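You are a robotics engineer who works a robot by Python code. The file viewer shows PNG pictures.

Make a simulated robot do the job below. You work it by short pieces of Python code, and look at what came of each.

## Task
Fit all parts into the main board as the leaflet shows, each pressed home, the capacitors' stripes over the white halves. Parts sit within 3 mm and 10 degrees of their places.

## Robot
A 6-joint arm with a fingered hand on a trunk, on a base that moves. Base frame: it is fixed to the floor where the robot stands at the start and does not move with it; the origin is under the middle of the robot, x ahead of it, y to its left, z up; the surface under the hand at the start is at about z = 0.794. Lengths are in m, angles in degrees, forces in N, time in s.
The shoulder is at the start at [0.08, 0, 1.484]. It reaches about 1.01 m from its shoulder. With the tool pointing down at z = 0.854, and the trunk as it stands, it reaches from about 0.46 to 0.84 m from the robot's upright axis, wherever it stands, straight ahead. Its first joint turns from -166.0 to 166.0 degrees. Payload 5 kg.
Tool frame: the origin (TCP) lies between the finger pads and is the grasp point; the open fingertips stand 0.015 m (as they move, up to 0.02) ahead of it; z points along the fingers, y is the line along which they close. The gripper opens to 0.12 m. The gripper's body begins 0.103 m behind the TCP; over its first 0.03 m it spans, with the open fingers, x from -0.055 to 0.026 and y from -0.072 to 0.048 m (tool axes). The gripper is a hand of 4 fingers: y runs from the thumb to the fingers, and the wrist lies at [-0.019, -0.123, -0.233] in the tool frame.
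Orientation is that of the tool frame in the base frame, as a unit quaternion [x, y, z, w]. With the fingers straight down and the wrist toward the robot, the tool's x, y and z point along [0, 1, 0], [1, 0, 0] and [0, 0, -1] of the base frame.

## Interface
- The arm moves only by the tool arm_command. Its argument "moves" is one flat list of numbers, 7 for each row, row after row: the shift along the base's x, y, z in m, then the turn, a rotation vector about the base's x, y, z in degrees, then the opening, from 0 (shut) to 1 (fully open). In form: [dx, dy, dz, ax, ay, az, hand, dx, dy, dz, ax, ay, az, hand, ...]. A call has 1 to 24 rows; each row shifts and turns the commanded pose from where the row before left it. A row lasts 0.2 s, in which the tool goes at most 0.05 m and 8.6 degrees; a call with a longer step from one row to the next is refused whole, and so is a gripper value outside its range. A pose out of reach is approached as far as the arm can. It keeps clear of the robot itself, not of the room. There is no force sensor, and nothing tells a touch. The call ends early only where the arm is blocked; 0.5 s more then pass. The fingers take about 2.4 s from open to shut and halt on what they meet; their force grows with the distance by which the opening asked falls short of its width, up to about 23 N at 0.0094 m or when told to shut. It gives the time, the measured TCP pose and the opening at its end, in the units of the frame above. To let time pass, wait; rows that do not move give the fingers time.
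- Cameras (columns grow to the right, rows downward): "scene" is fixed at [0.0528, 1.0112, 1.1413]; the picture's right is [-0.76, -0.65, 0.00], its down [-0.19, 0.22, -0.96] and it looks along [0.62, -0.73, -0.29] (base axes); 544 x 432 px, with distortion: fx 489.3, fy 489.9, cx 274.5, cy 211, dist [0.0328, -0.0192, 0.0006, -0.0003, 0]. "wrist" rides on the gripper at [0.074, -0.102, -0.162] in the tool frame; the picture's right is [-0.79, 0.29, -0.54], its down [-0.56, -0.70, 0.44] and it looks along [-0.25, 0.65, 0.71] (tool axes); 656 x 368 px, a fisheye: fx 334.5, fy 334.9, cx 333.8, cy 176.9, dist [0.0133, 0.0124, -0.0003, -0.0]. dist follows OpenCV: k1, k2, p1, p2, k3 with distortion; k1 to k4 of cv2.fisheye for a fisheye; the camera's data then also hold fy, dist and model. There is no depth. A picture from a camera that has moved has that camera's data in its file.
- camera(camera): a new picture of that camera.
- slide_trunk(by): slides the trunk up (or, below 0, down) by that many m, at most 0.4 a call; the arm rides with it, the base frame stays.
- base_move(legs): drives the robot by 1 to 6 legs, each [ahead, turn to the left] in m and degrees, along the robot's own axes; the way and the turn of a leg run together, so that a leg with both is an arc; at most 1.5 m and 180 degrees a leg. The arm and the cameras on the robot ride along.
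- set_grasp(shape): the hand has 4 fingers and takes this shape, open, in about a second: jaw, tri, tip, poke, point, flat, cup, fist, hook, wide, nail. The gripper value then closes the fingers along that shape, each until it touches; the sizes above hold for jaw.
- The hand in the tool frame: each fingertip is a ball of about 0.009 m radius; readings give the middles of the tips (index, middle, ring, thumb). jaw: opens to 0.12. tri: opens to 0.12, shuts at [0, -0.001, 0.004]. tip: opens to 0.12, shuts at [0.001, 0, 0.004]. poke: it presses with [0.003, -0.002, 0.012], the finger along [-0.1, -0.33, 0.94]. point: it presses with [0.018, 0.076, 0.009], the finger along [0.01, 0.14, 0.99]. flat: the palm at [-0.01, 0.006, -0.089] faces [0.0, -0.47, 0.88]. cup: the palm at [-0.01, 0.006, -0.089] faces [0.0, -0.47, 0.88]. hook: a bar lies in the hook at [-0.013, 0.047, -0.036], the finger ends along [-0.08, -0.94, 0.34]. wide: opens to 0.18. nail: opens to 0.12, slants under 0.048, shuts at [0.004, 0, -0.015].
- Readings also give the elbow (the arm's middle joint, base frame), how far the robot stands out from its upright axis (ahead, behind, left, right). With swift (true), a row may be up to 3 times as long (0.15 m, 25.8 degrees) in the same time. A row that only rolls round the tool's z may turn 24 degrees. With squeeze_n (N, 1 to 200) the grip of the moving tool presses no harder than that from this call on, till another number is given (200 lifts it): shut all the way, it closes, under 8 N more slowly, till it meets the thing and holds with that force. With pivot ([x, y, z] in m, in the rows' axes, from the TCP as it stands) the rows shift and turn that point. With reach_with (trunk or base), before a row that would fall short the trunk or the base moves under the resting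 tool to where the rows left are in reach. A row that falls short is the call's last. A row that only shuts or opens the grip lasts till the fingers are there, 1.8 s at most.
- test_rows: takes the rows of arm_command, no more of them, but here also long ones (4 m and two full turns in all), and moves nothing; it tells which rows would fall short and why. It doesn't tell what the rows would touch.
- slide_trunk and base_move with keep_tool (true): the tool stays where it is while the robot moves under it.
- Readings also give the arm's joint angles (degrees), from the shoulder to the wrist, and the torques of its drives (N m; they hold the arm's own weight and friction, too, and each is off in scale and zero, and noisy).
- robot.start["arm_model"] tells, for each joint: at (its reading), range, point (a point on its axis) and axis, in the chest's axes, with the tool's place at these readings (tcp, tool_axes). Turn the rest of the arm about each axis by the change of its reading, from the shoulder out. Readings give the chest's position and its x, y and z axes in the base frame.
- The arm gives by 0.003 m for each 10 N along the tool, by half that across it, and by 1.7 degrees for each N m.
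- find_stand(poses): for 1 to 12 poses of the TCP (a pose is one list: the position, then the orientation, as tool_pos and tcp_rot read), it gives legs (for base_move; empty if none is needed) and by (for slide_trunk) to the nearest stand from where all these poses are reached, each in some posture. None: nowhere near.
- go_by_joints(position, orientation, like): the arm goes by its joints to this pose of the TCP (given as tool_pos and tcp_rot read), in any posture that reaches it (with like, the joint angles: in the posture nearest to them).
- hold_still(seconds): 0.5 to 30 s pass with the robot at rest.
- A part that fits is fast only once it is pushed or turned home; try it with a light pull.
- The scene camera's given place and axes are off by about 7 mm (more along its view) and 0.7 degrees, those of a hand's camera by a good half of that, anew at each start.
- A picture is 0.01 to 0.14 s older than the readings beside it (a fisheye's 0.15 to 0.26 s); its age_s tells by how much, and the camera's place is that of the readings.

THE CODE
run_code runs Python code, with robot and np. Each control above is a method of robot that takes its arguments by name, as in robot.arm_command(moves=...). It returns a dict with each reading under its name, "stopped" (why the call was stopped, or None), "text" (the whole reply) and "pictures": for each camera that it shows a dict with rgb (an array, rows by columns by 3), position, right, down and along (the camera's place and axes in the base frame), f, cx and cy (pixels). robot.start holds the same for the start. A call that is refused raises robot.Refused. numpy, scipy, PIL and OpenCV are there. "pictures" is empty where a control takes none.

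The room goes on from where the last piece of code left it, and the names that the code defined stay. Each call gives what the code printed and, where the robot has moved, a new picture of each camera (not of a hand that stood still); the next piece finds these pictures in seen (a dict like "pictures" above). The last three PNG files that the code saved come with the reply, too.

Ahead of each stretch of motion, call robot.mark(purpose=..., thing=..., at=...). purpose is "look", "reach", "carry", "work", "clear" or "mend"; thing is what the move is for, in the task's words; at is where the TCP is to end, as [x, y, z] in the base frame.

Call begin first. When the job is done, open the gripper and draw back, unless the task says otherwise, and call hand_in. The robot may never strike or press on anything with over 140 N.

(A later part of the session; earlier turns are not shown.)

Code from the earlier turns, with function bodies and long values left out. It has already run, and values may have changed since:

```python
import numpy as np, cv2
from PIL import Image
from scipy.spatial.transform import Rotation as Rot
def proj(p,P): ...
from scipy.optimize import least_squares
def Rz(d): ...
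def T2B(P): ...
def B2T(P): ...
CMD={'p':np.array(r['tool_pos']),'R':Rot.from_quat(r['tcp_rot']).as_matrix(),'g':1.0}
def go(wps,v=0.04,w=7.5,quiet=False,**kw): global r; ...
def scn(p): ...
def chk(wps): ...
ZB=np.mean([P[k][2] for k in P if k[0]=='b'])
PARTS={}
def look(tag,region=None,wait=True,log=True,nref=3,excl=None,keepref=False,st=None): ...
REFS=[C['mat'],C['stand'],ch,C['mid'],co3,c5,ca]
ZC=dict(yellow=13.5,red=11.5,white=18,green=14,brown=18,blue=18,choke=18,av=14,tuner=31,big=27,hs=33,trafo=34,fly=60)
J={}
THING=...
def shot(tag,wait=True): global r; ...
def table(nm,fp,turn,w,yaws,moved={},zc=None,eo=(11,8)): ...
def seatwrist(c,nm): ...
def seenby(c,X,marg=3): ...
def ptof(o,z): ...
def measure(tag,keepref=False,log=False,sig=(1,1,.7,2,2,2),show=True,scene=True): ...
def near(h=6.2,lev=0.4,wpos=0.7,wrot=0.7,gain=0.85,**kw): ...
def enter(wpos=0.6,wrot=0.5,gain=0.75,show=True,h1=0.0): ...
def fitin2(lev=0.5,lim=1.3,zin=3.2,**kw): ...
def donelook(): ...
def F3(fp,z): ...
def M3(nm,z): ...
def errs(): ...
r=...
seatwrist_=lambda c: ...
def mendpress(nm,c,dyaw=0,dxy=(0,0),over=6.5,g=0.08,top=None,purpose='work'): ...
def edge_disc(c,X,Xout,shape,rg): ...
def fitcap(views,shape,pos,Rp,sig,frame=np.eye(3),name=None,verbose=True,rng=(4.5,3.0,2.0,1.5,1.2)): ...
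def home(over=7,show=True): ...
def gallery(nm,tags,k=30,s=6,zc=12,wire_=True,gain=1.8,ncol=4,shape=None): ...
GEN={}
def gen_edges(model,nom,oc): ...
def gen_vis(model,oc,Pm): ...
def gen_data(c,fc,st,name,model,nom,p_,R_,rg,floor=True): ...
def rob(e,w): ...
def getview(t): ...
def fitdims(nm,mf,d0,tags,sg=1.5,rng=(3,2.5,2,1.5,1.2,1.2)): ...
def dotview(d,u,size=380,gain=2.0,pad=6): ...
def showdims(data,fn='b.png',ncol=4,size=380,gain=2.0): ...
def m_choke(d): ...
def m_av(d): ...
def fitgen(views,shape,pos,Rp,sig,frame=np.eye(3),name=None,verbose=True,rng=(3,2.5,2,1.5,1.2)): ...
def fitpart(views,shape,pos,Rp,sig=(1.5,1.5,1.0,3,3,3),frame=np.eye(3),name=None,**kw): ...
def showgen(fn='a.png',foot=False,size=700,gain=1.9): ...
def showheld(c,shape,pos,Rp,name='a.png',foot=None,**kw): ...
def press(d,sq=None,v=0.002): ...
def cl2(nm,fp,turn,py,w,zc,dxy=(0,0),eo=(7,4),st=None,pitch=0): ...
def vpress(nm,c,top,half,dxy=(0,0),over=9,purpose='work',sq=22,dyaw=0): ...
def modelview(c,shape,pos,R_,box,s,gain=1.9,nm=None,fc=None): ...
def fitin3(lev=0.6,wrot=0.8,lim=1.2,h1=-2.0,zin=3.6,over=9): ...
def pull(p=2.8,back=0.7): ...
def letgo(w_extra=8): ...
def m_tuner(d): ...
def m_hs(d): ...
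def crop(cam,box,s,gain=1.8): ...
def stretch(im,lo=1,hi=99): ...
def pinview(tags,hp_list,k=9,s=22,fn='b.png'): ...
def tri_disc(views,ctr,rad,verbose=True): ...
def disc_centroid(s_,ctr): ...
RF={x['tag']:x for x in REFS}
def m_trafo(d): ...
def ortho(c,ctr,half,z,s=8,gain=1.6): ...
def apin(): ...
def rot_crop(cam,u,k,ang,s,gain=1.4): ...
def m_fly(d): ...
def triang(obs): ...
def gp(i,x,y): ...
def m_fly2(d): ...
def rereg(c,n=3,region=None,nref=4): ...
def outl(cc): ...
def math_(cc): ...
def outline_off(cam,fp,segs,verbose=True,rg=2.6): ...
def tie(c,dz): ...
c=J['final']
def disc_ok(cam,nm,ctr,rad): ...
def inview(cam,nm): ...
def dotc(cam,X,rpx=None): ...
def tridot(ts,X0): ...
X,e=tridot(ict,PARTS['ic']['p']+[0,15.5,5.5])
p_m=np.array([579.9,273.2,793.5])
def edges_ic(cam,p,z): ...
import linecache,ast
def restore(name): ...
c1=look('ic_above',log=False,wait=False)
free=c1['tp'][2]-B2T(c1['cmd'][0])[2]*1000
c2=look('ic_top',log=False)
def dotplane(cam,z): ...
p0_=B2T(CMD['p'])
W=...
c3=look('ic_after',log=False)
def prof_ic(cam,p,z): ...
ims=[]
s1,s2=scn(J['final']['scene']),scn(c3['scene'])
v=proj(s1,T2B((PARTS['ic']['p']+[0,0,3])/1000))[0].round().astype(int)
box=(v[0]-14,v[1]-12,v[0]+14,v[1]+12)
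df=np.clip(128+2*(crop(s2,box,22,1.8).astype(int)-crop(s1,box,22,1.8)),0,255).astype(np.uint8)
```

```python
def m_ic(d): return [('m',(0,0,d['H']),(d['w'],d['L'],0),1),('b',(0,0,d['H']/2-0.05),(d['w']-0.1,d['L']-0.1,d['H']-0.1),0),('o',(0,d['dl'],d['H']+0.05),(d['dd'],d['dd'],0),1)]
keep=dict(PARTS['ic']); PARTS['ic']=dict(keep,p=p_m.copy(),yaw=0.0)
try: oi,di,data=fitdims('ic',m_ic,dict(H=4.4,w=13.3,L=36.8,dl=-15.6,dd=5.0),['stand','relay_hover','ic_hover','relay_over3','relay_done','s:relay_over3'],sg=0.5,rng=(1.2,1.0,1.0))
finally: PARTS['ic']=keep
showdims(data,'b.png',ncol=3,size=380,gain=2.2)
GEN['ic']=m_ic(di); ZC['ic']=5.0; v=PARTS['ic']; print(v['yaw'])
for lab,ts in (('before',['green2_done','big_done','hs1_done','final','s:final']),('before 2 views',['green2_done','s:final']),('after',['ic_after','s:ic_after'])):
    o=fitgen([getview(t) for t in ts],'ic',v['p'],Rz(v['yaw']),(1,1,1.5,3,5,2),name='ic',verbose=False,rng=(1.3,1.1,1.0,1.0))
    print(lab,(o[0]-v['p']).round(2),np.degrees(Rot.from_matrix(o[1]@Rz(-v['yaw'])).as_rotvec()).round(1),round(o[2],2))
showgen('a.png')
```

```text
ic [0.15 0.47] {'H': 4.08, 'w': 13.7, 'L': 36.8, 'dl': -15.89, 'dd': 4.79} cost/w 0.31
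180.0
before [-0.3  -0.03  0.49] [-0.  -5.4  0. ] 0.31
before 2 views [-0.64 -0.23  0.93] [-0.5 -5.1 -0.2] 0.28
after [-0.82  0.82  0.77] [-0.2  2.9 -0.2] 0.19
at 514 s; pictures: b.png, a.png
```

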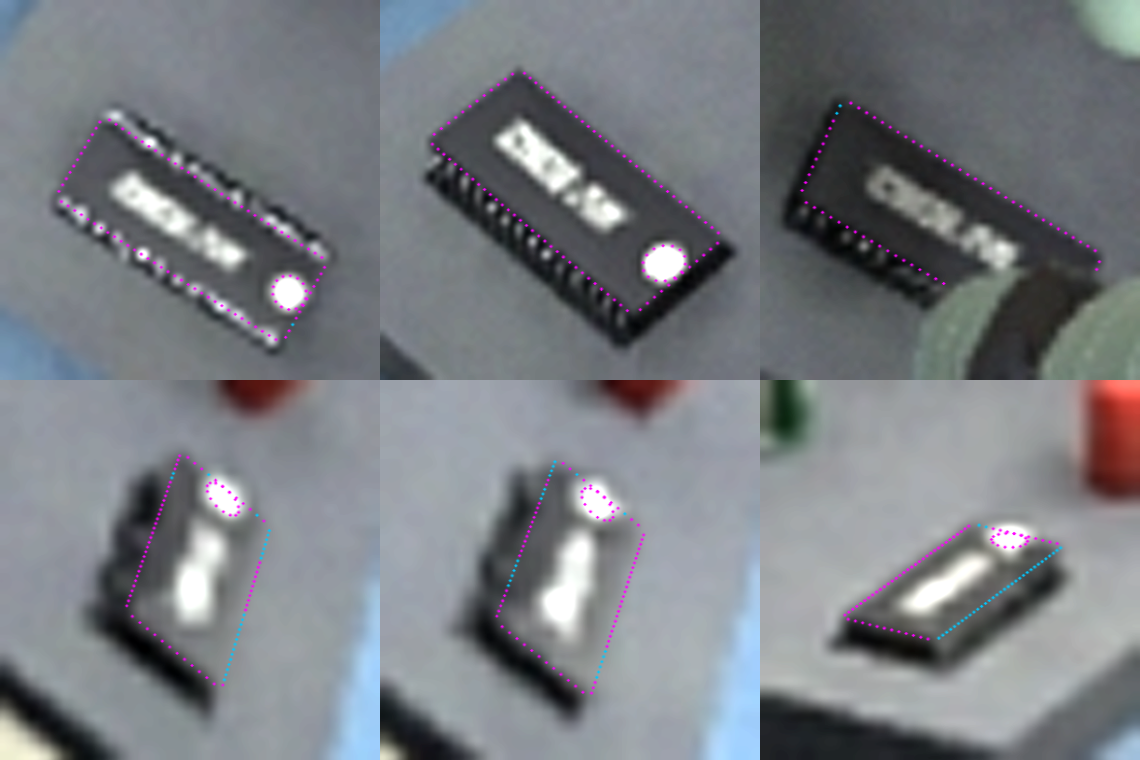

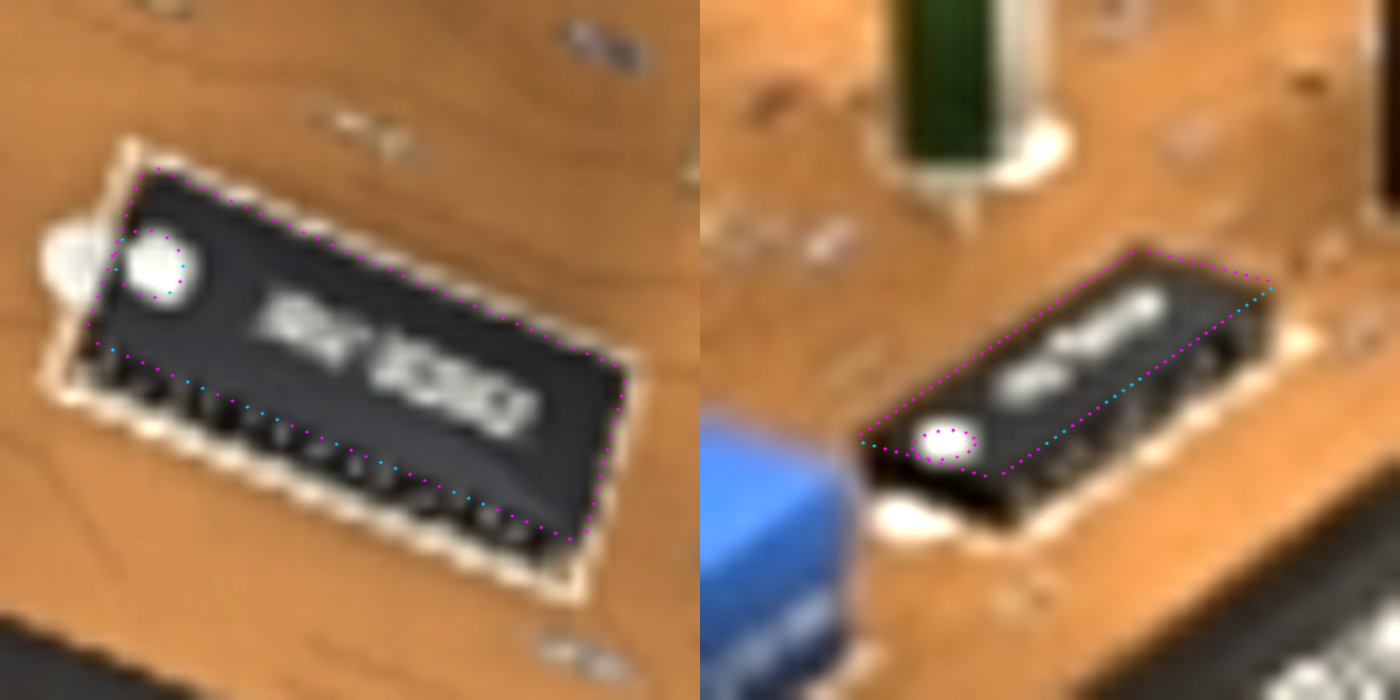

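```python
def dots(cam,X0):
    u=proj(cam,T2B(X0/1000))[0]
    for it in range(4):
        u0=u.round().astype(int); im=cam['rgb'][u0[1]-3:u0[1]+4,u0[0]-3:u0[0]+4].astype(float).min(2); yy,xx=np.mgrid[-3:4,-3:4]
        msk=((xx-(u-u0)[0])/2.6)**2+((yy-(u-u0)[1])/1.8)**2<1; m=np.clip(im-im[msk].min()-0.2*np.ptp(im[msk]),0,None)*msk; u=u0+np.array([(m*xx).sum(),(m*yy).sum()])/m.sum()
    return u
for lab,tw,ts in (('before','green2_done','final'),('before','final','final'),('before','ic_above','ic_above'),('loaded','ic_top','ic_top'),('after','ic_after','ic_after')):
    cw,cs=RF[tw],scn(RF[ts]['scene']); uw,us=dotc(cw,X),dots(cs,X)
    s=least_squares(lambda x:np.r_[proj(cw,T2B(x/1000))[0]-uw,proj(cs,T2B(x/1000))[0]-us],X); print(lab,tw,(s.x-PARTS['ic']['p']).round(2),us.round(2),s.fun.round(2))
Xm=p_m+[0,-15.6,4.3]; cw,cs=RF['relay_hover'],scn(RF['relay_hover']['scene']); Xb=X; X=Xm
print('mat dot',(tridot(['stand','relay_hover','relay_over3','relay_done'],Xm)[0]-p_m).round(2)); X=Xb
# apparent width of the top face between the two long edges
def wid(t,p_):
    d,pr=edges_ic(RF[t],p_+[0,-13 if p_[1]>330 else 15,0]*np.array([0,0,0]),p_[2]+4.4); g=np.gradient(np.sqrt(np.maximum(pr,1)))
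    a=(d>4.5)&(d<8); b=(d>-8.6)&(d<-5.5); return round(d[a][g[a].argmax()],2),round(d[b][g[b].argmax()],2)
for t,p_ in (('green2_done',PARTS['ic']['p']),('final',PARTS['ic']['p']),('ic_after',PARTS['ic']['p']),('relay_hover',p_m)):
    e=wid(t,p_); o_=B2T(RF[t]['position'])*1000-p_; print(t,e,round(e[0]-e[1],2),'dn/dz',round(o_[0]/o_[2],2))
```

```text
before green2_done [-0.78 15.81  5.05] [223.24 306.27] [ 0.01 -0.01  0.03  0.02]
before final [-0.91 15.79  5.06] [223.24 306.27] [-0.02 -0.06  0.12  0.03]
before ic_above [-1.39 16.29  5.39] [223.23 306.3 ] [-0.02 -0.08  0.17  0.03]
loaded ic_top [-0.64 16.47  5.01] [222.95 306.49] [ 0.    0.02 -0.05 -0.01]
after ic_after [-0.47 16.06  4.74] [222.9  306.48] [-0.   -0.05  0.09  0.03]
mat dot [  0.15 -15.46   4.27]
green2_done (np.float64(6.35), np.float64(-7.4)) 13.75 dn/dz -0.49
final (np.float64(6.2), np.float64(-6.8)) 13.0 dn/dz -0.23
ic_after (np.float64(6.2), np.float64(-8.45)) 14.65 dn/dz -0.41
relay_hover (np.float64(7.0), np.float64(-8.2)) 15.2 dn/dz -0.47
at 514 s; pictures: none, as the robot has not moved
```

```python
RF['ic_after']=c3; v=PARTS['choke']; print(GEN['choke'])
for ts in (['ic_above','s:ic_after'],['ic_top','s:ic_after'],['hs1_done','s:ic_after'],['ic_above','hs1_done','big_done','hs1_over'],['ic_above','ic_top','ic_after','hs1_done','big_done','hs1_over','s:ic_after']):
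    o=fitgen([getview(t) for t in ts],'choke',v['p'],Rz(v['yaw']),(1,1,1.5,2,2,2),name='choke',verbose=False,rng=(1.3,1.1,1.0,1.0))
    print(ts,(o[0]-v['p']).round(2),np.degrees(Rot.from_matrix(o[1]@Rz(-v['yaw'])).as_rotvec()).round(1),round(o[2],2))
showdims(J['data'],'a.png',ncol=4,size=460,gain=2.2)
s_=scn(c3['scene']); ims=[]
for nm,t in (('choke','s:ic_after'),('red1','s:final'),('red2','s:final'),('relay','s:ic_after')):
    s_=getview(t)[0]; u=proj(s_,T2B((PARTS[nm]['p']+[0,0,6])/1000))[0].round().astype(int); k=16 if nm in('choke','relay') else 12
    ims.append(cv2.resize(crop(s_,(u[0]-k,u[1]-k,u[0]+k,u[1]+k),20,1.7),(460,460)))
Image.fromarray(np.hstack(ims)).save('b.png')
```

```text
[('b', (0, 0, 1.65), (20.4, 24.1, 3.3), 1), ('b', (0, 0, 14.65), (7.0, 26.9, 22.7), 1), ('h', (0, -4.98, 13.44), (18.26, 8.02, 18.26), 1), ('h', (0, 4.98, 13.44), (18.26, 8.02, 18.26), 1)]
['ic_above', 's:ic_after'] [-0.46  0.12  0.72] [0.3 0.6 0.2] 0.23
['ic_top', 's:ic_after'] [-0.54  0.12  0.68] [0.2 0.6 0.1] 0.24
['hs1_done', 's:ic_after'] [-0.17  0.18  0.81] [0.5 0.1 0.4] 0.26
['ic_above', 'hs1_done', 'big_done', 'hs1_over'] [-0.22  0.16  0.65] [0.4 0.2 0.4] 0.31
['ic_above', 'ic_top', 'ic_after', 'hs1_done', 'big_done', 'hs1_over', 's:ic_after'] [-0.27  0.19  0.56] [0.5 0.3 0.4] 0.29
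at 514 s; pictures: a.png, b.png
```

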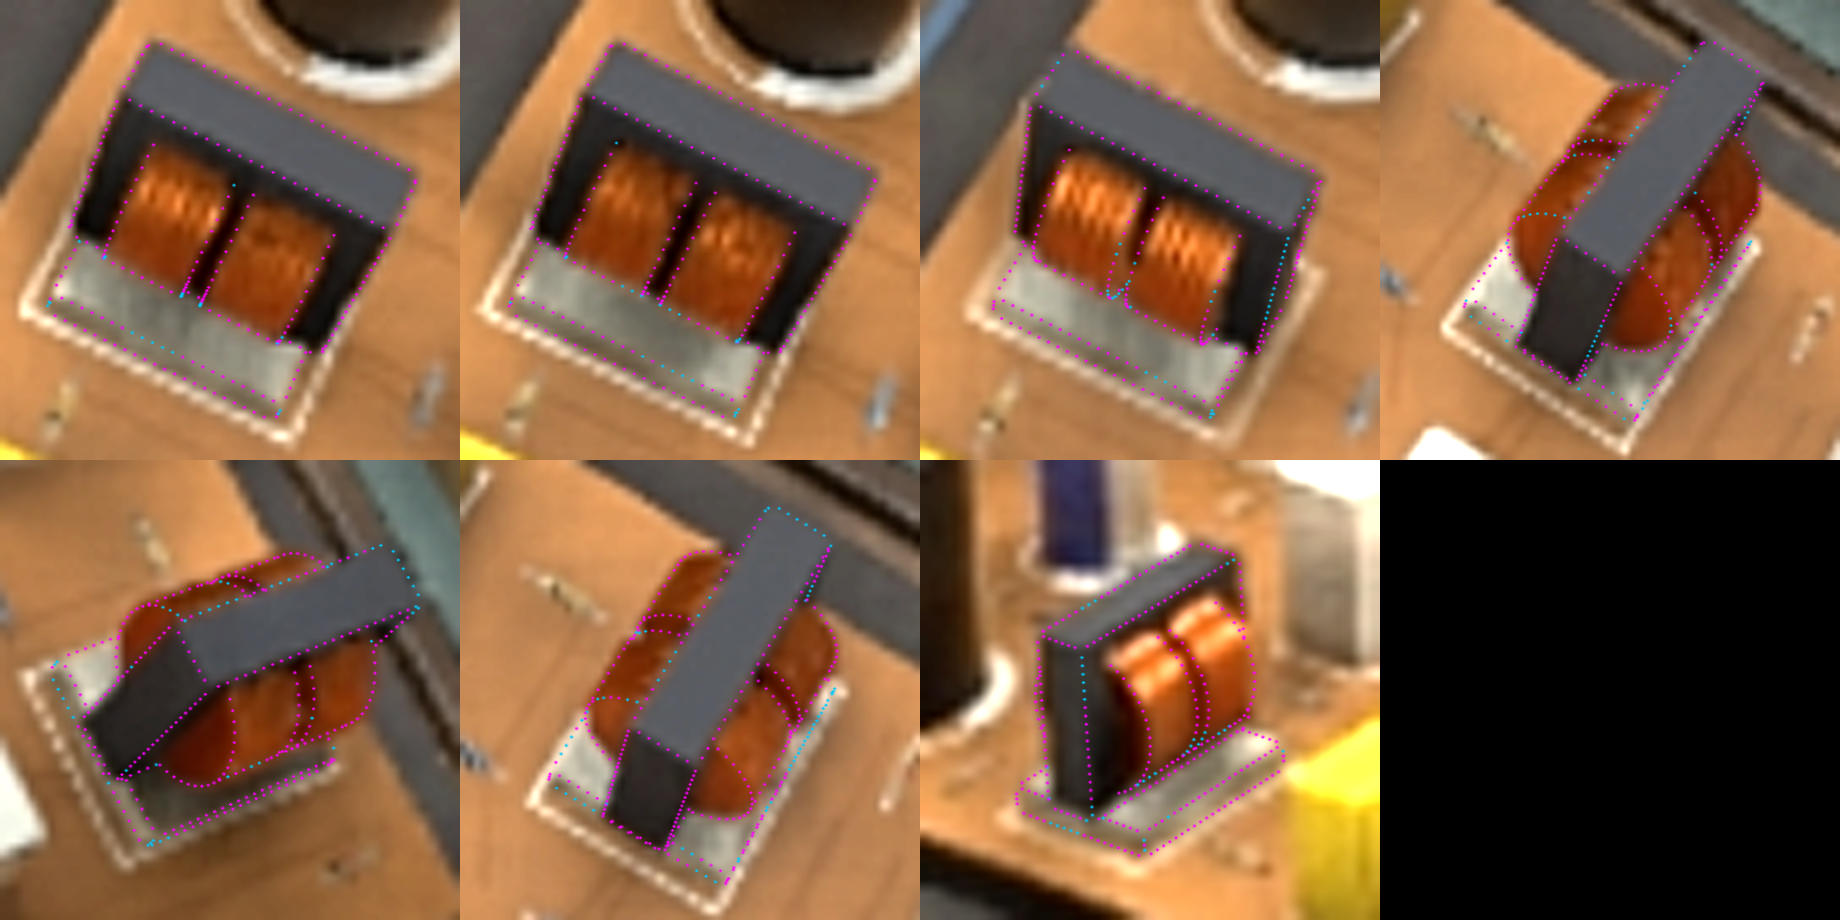

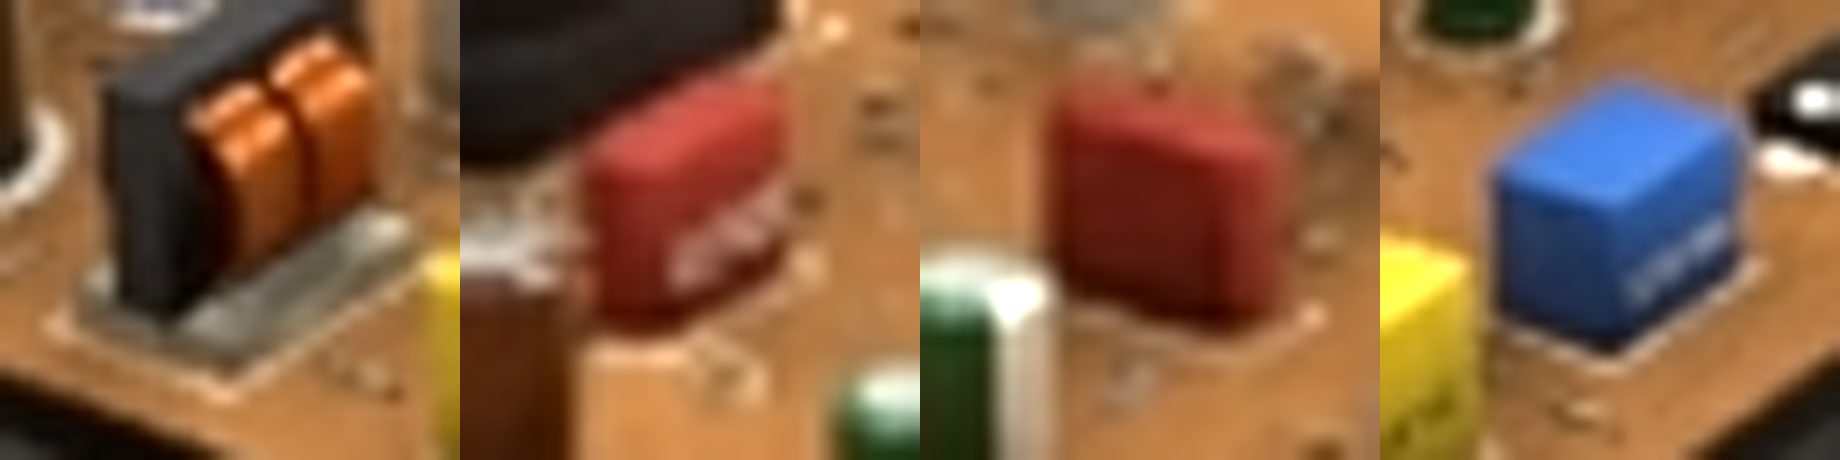

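```python
p0_=B2T(CMD['p']); robot.mark(purpose='clear',thing=THING['ic'],at=[float(x) for x in T2B((c3['tp']+[0,-60,75])/1000)])
W=[(p0_+np.array([0,-10,18])/1000,CMD['R'],0.2,0.012),(p0_+np.array([0,-45,60])/1000,CMD['R'],0.7,0.016),(p0_+np.array([0,-60,75])/1000,CMD['R'],1.0,0.008)]
assert chk(W); go(W); c=look('end',log=False); print(r['width'])
Image.fromarray(crop(c,(10,50,390,368),4,1.6)).save('a.png'); Image.fromarray(crop(scn(c['scene']),(70,210,310,360),7,1.4)).save('b.png')
```

```text
ik ok True lo [-15.  -6.   0. 114. -16. -84.  14.] hi [ -4.  -5.   0. 125. -10. -74.  26.]
t 516.5 T [0.5948 0.388  0.942 ] err mm [3.  2.3 0. ] deg [0.   0.   0.34] w 0.0557 tau [1.31, 10.2, -2.91, 11.93, 0.05, 1.49, 0.22]
Traceback (most recent call last):
  File "code244", line 3, in <module>
    assert chk(W); go(W); c=look('end',log=False); print(r['width'])
                            ~~~~^^^^^^^^^^^^^^^^^
  File "code43", line 3, in look
    p=shot(tag,wait); c0=cal(p)
  File "code109", line 4, in shot
    p=snap(tag); p['scene']=robot.camera(camera='scene')['pictures']['scene']; p['cmd']=(CMD['p'].copy(),CMD['R'].copy())
  File "code8", line 35, in snap
    return keep(p,rr if 'tool_pos' in rr else r,tag) if cam=='wrist' else p
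           ~~~~^^^^^^^^^^^^^^^^^^^^^^^^^^^^^^^^^^^^^
TypeError: 'dict' object is not callable
at 517 s; pictures: scene, wrist
```

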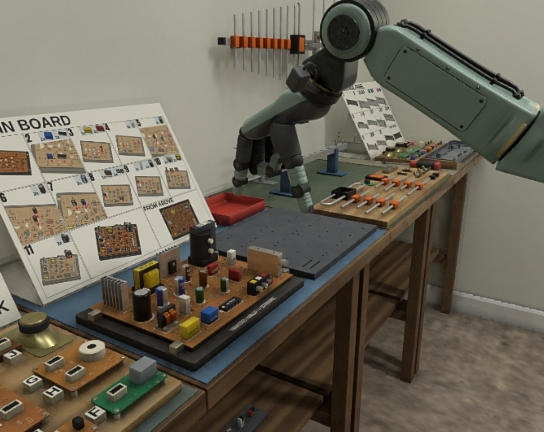

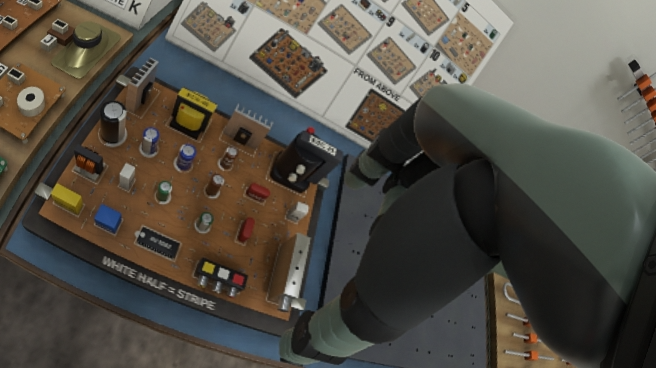

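```python
restore('keep'); c=look('end',log=False,wait=False); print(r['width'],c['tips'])
Image.fromarray(crop(c,(10,40,390,350),4,1.6)).save('a.png'); Image.fromarray(crop(scn(c['scene']),(70,210,310,360),7,1.4)).save('b.png')
```

```text
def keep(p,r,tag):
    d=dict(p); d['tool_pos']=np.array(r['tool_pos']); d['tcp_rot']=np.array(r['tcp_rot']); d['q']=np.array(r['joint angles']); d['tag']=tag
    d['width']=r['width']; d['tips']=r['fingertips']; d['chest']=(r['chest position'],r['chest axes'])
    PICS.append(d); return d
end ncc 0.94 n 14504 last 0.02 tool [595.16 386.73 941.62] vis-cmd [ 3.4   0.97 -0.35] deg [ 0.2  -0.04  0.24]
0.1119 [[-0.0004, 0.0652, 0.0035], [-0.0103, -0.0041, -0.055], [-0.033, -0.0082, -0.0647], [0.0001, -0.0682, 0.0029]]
at 517 s; pictures: a.png, b.png
```

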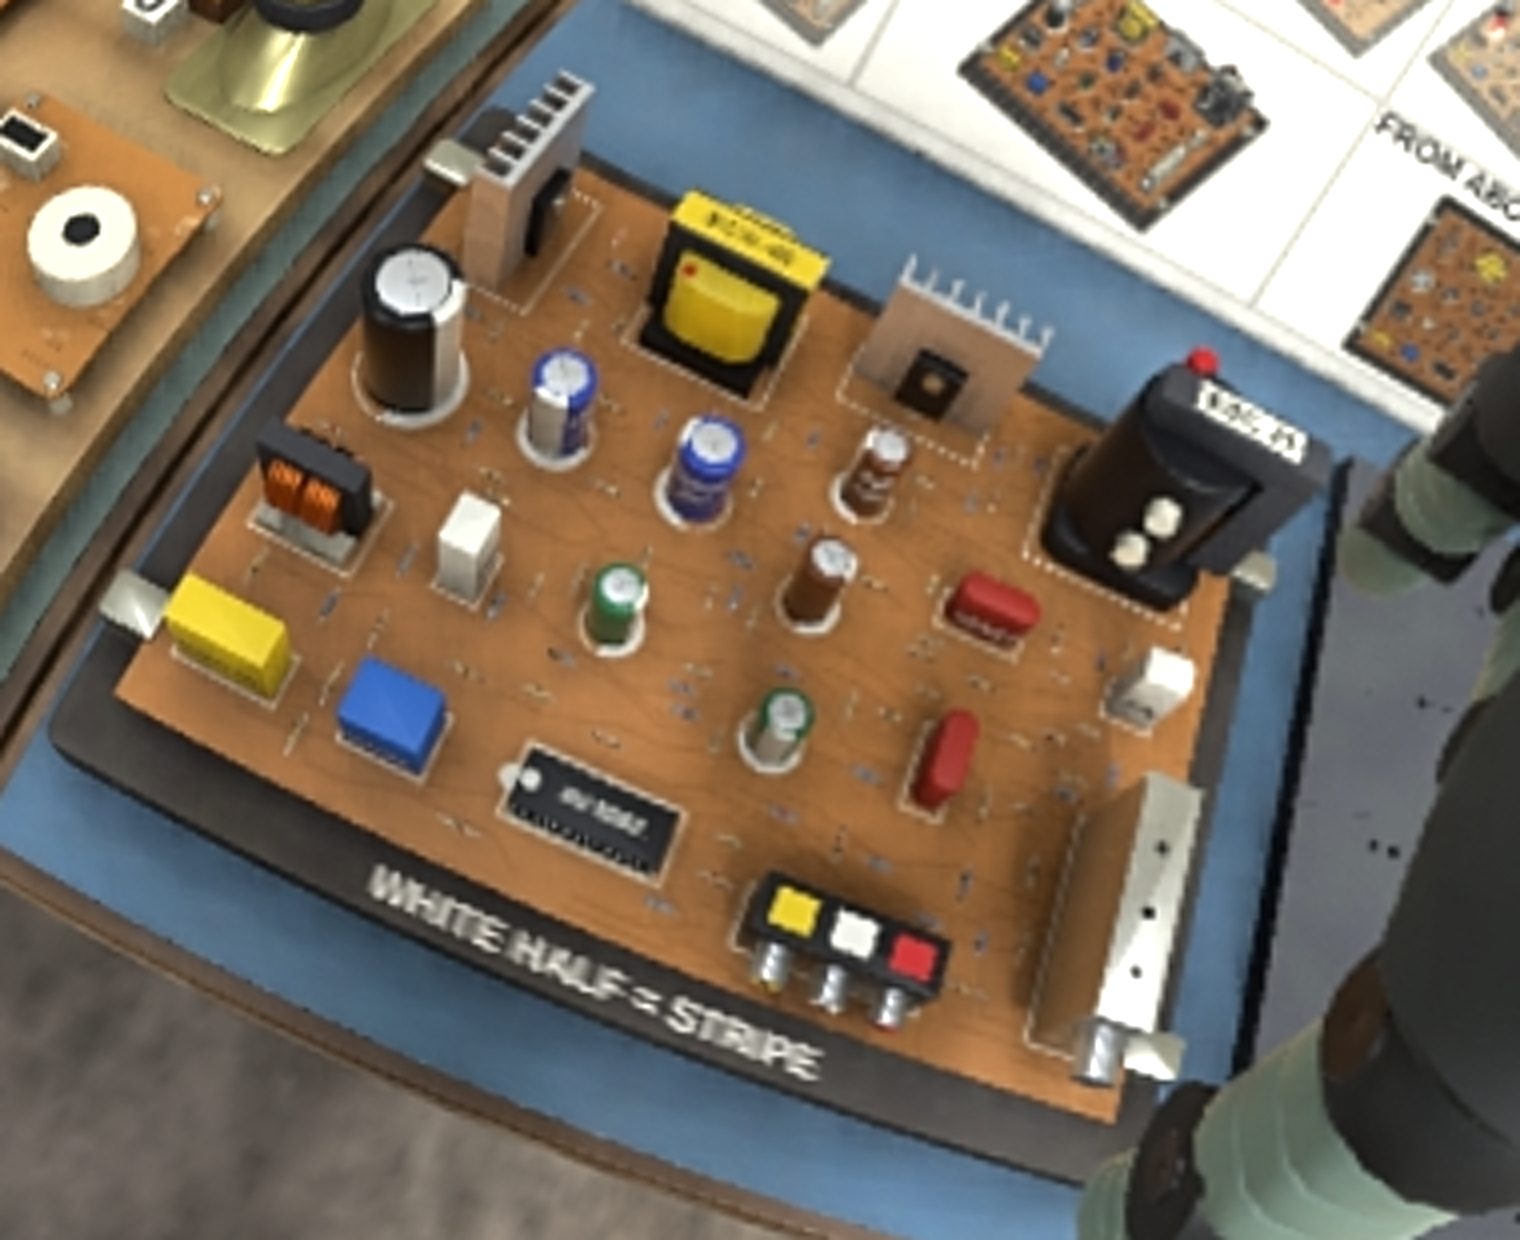

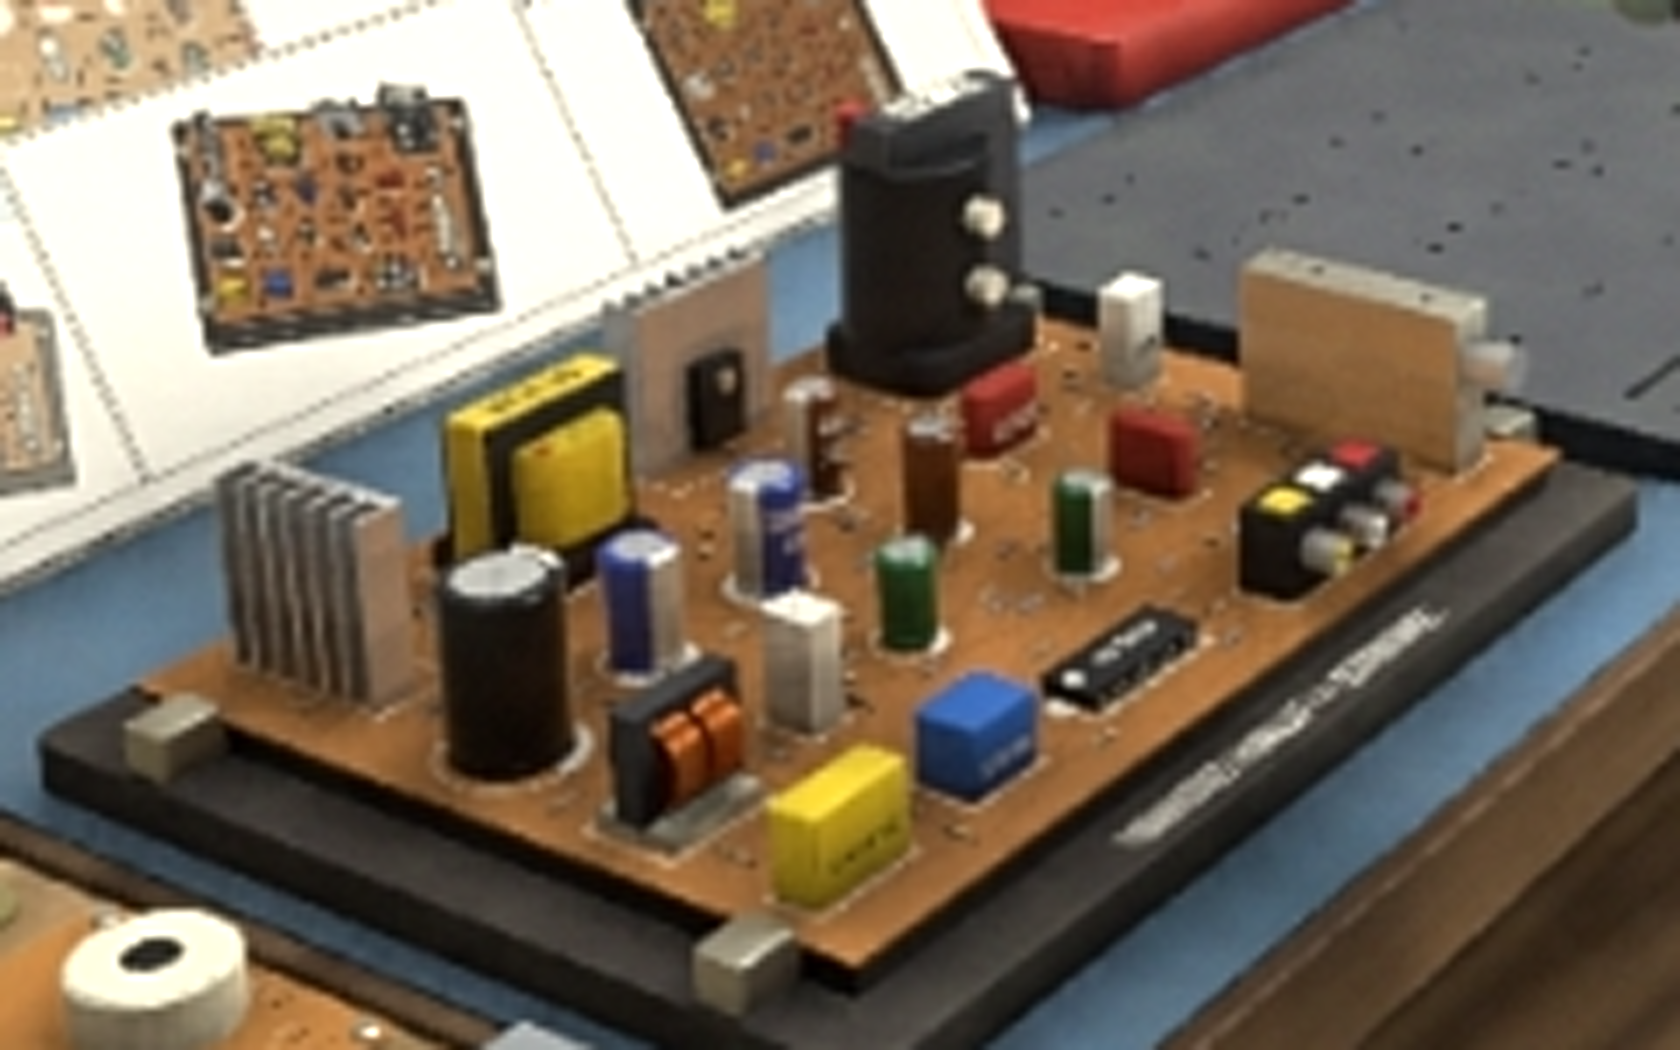

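Request:
hand_in()

```text
Handed in.
```

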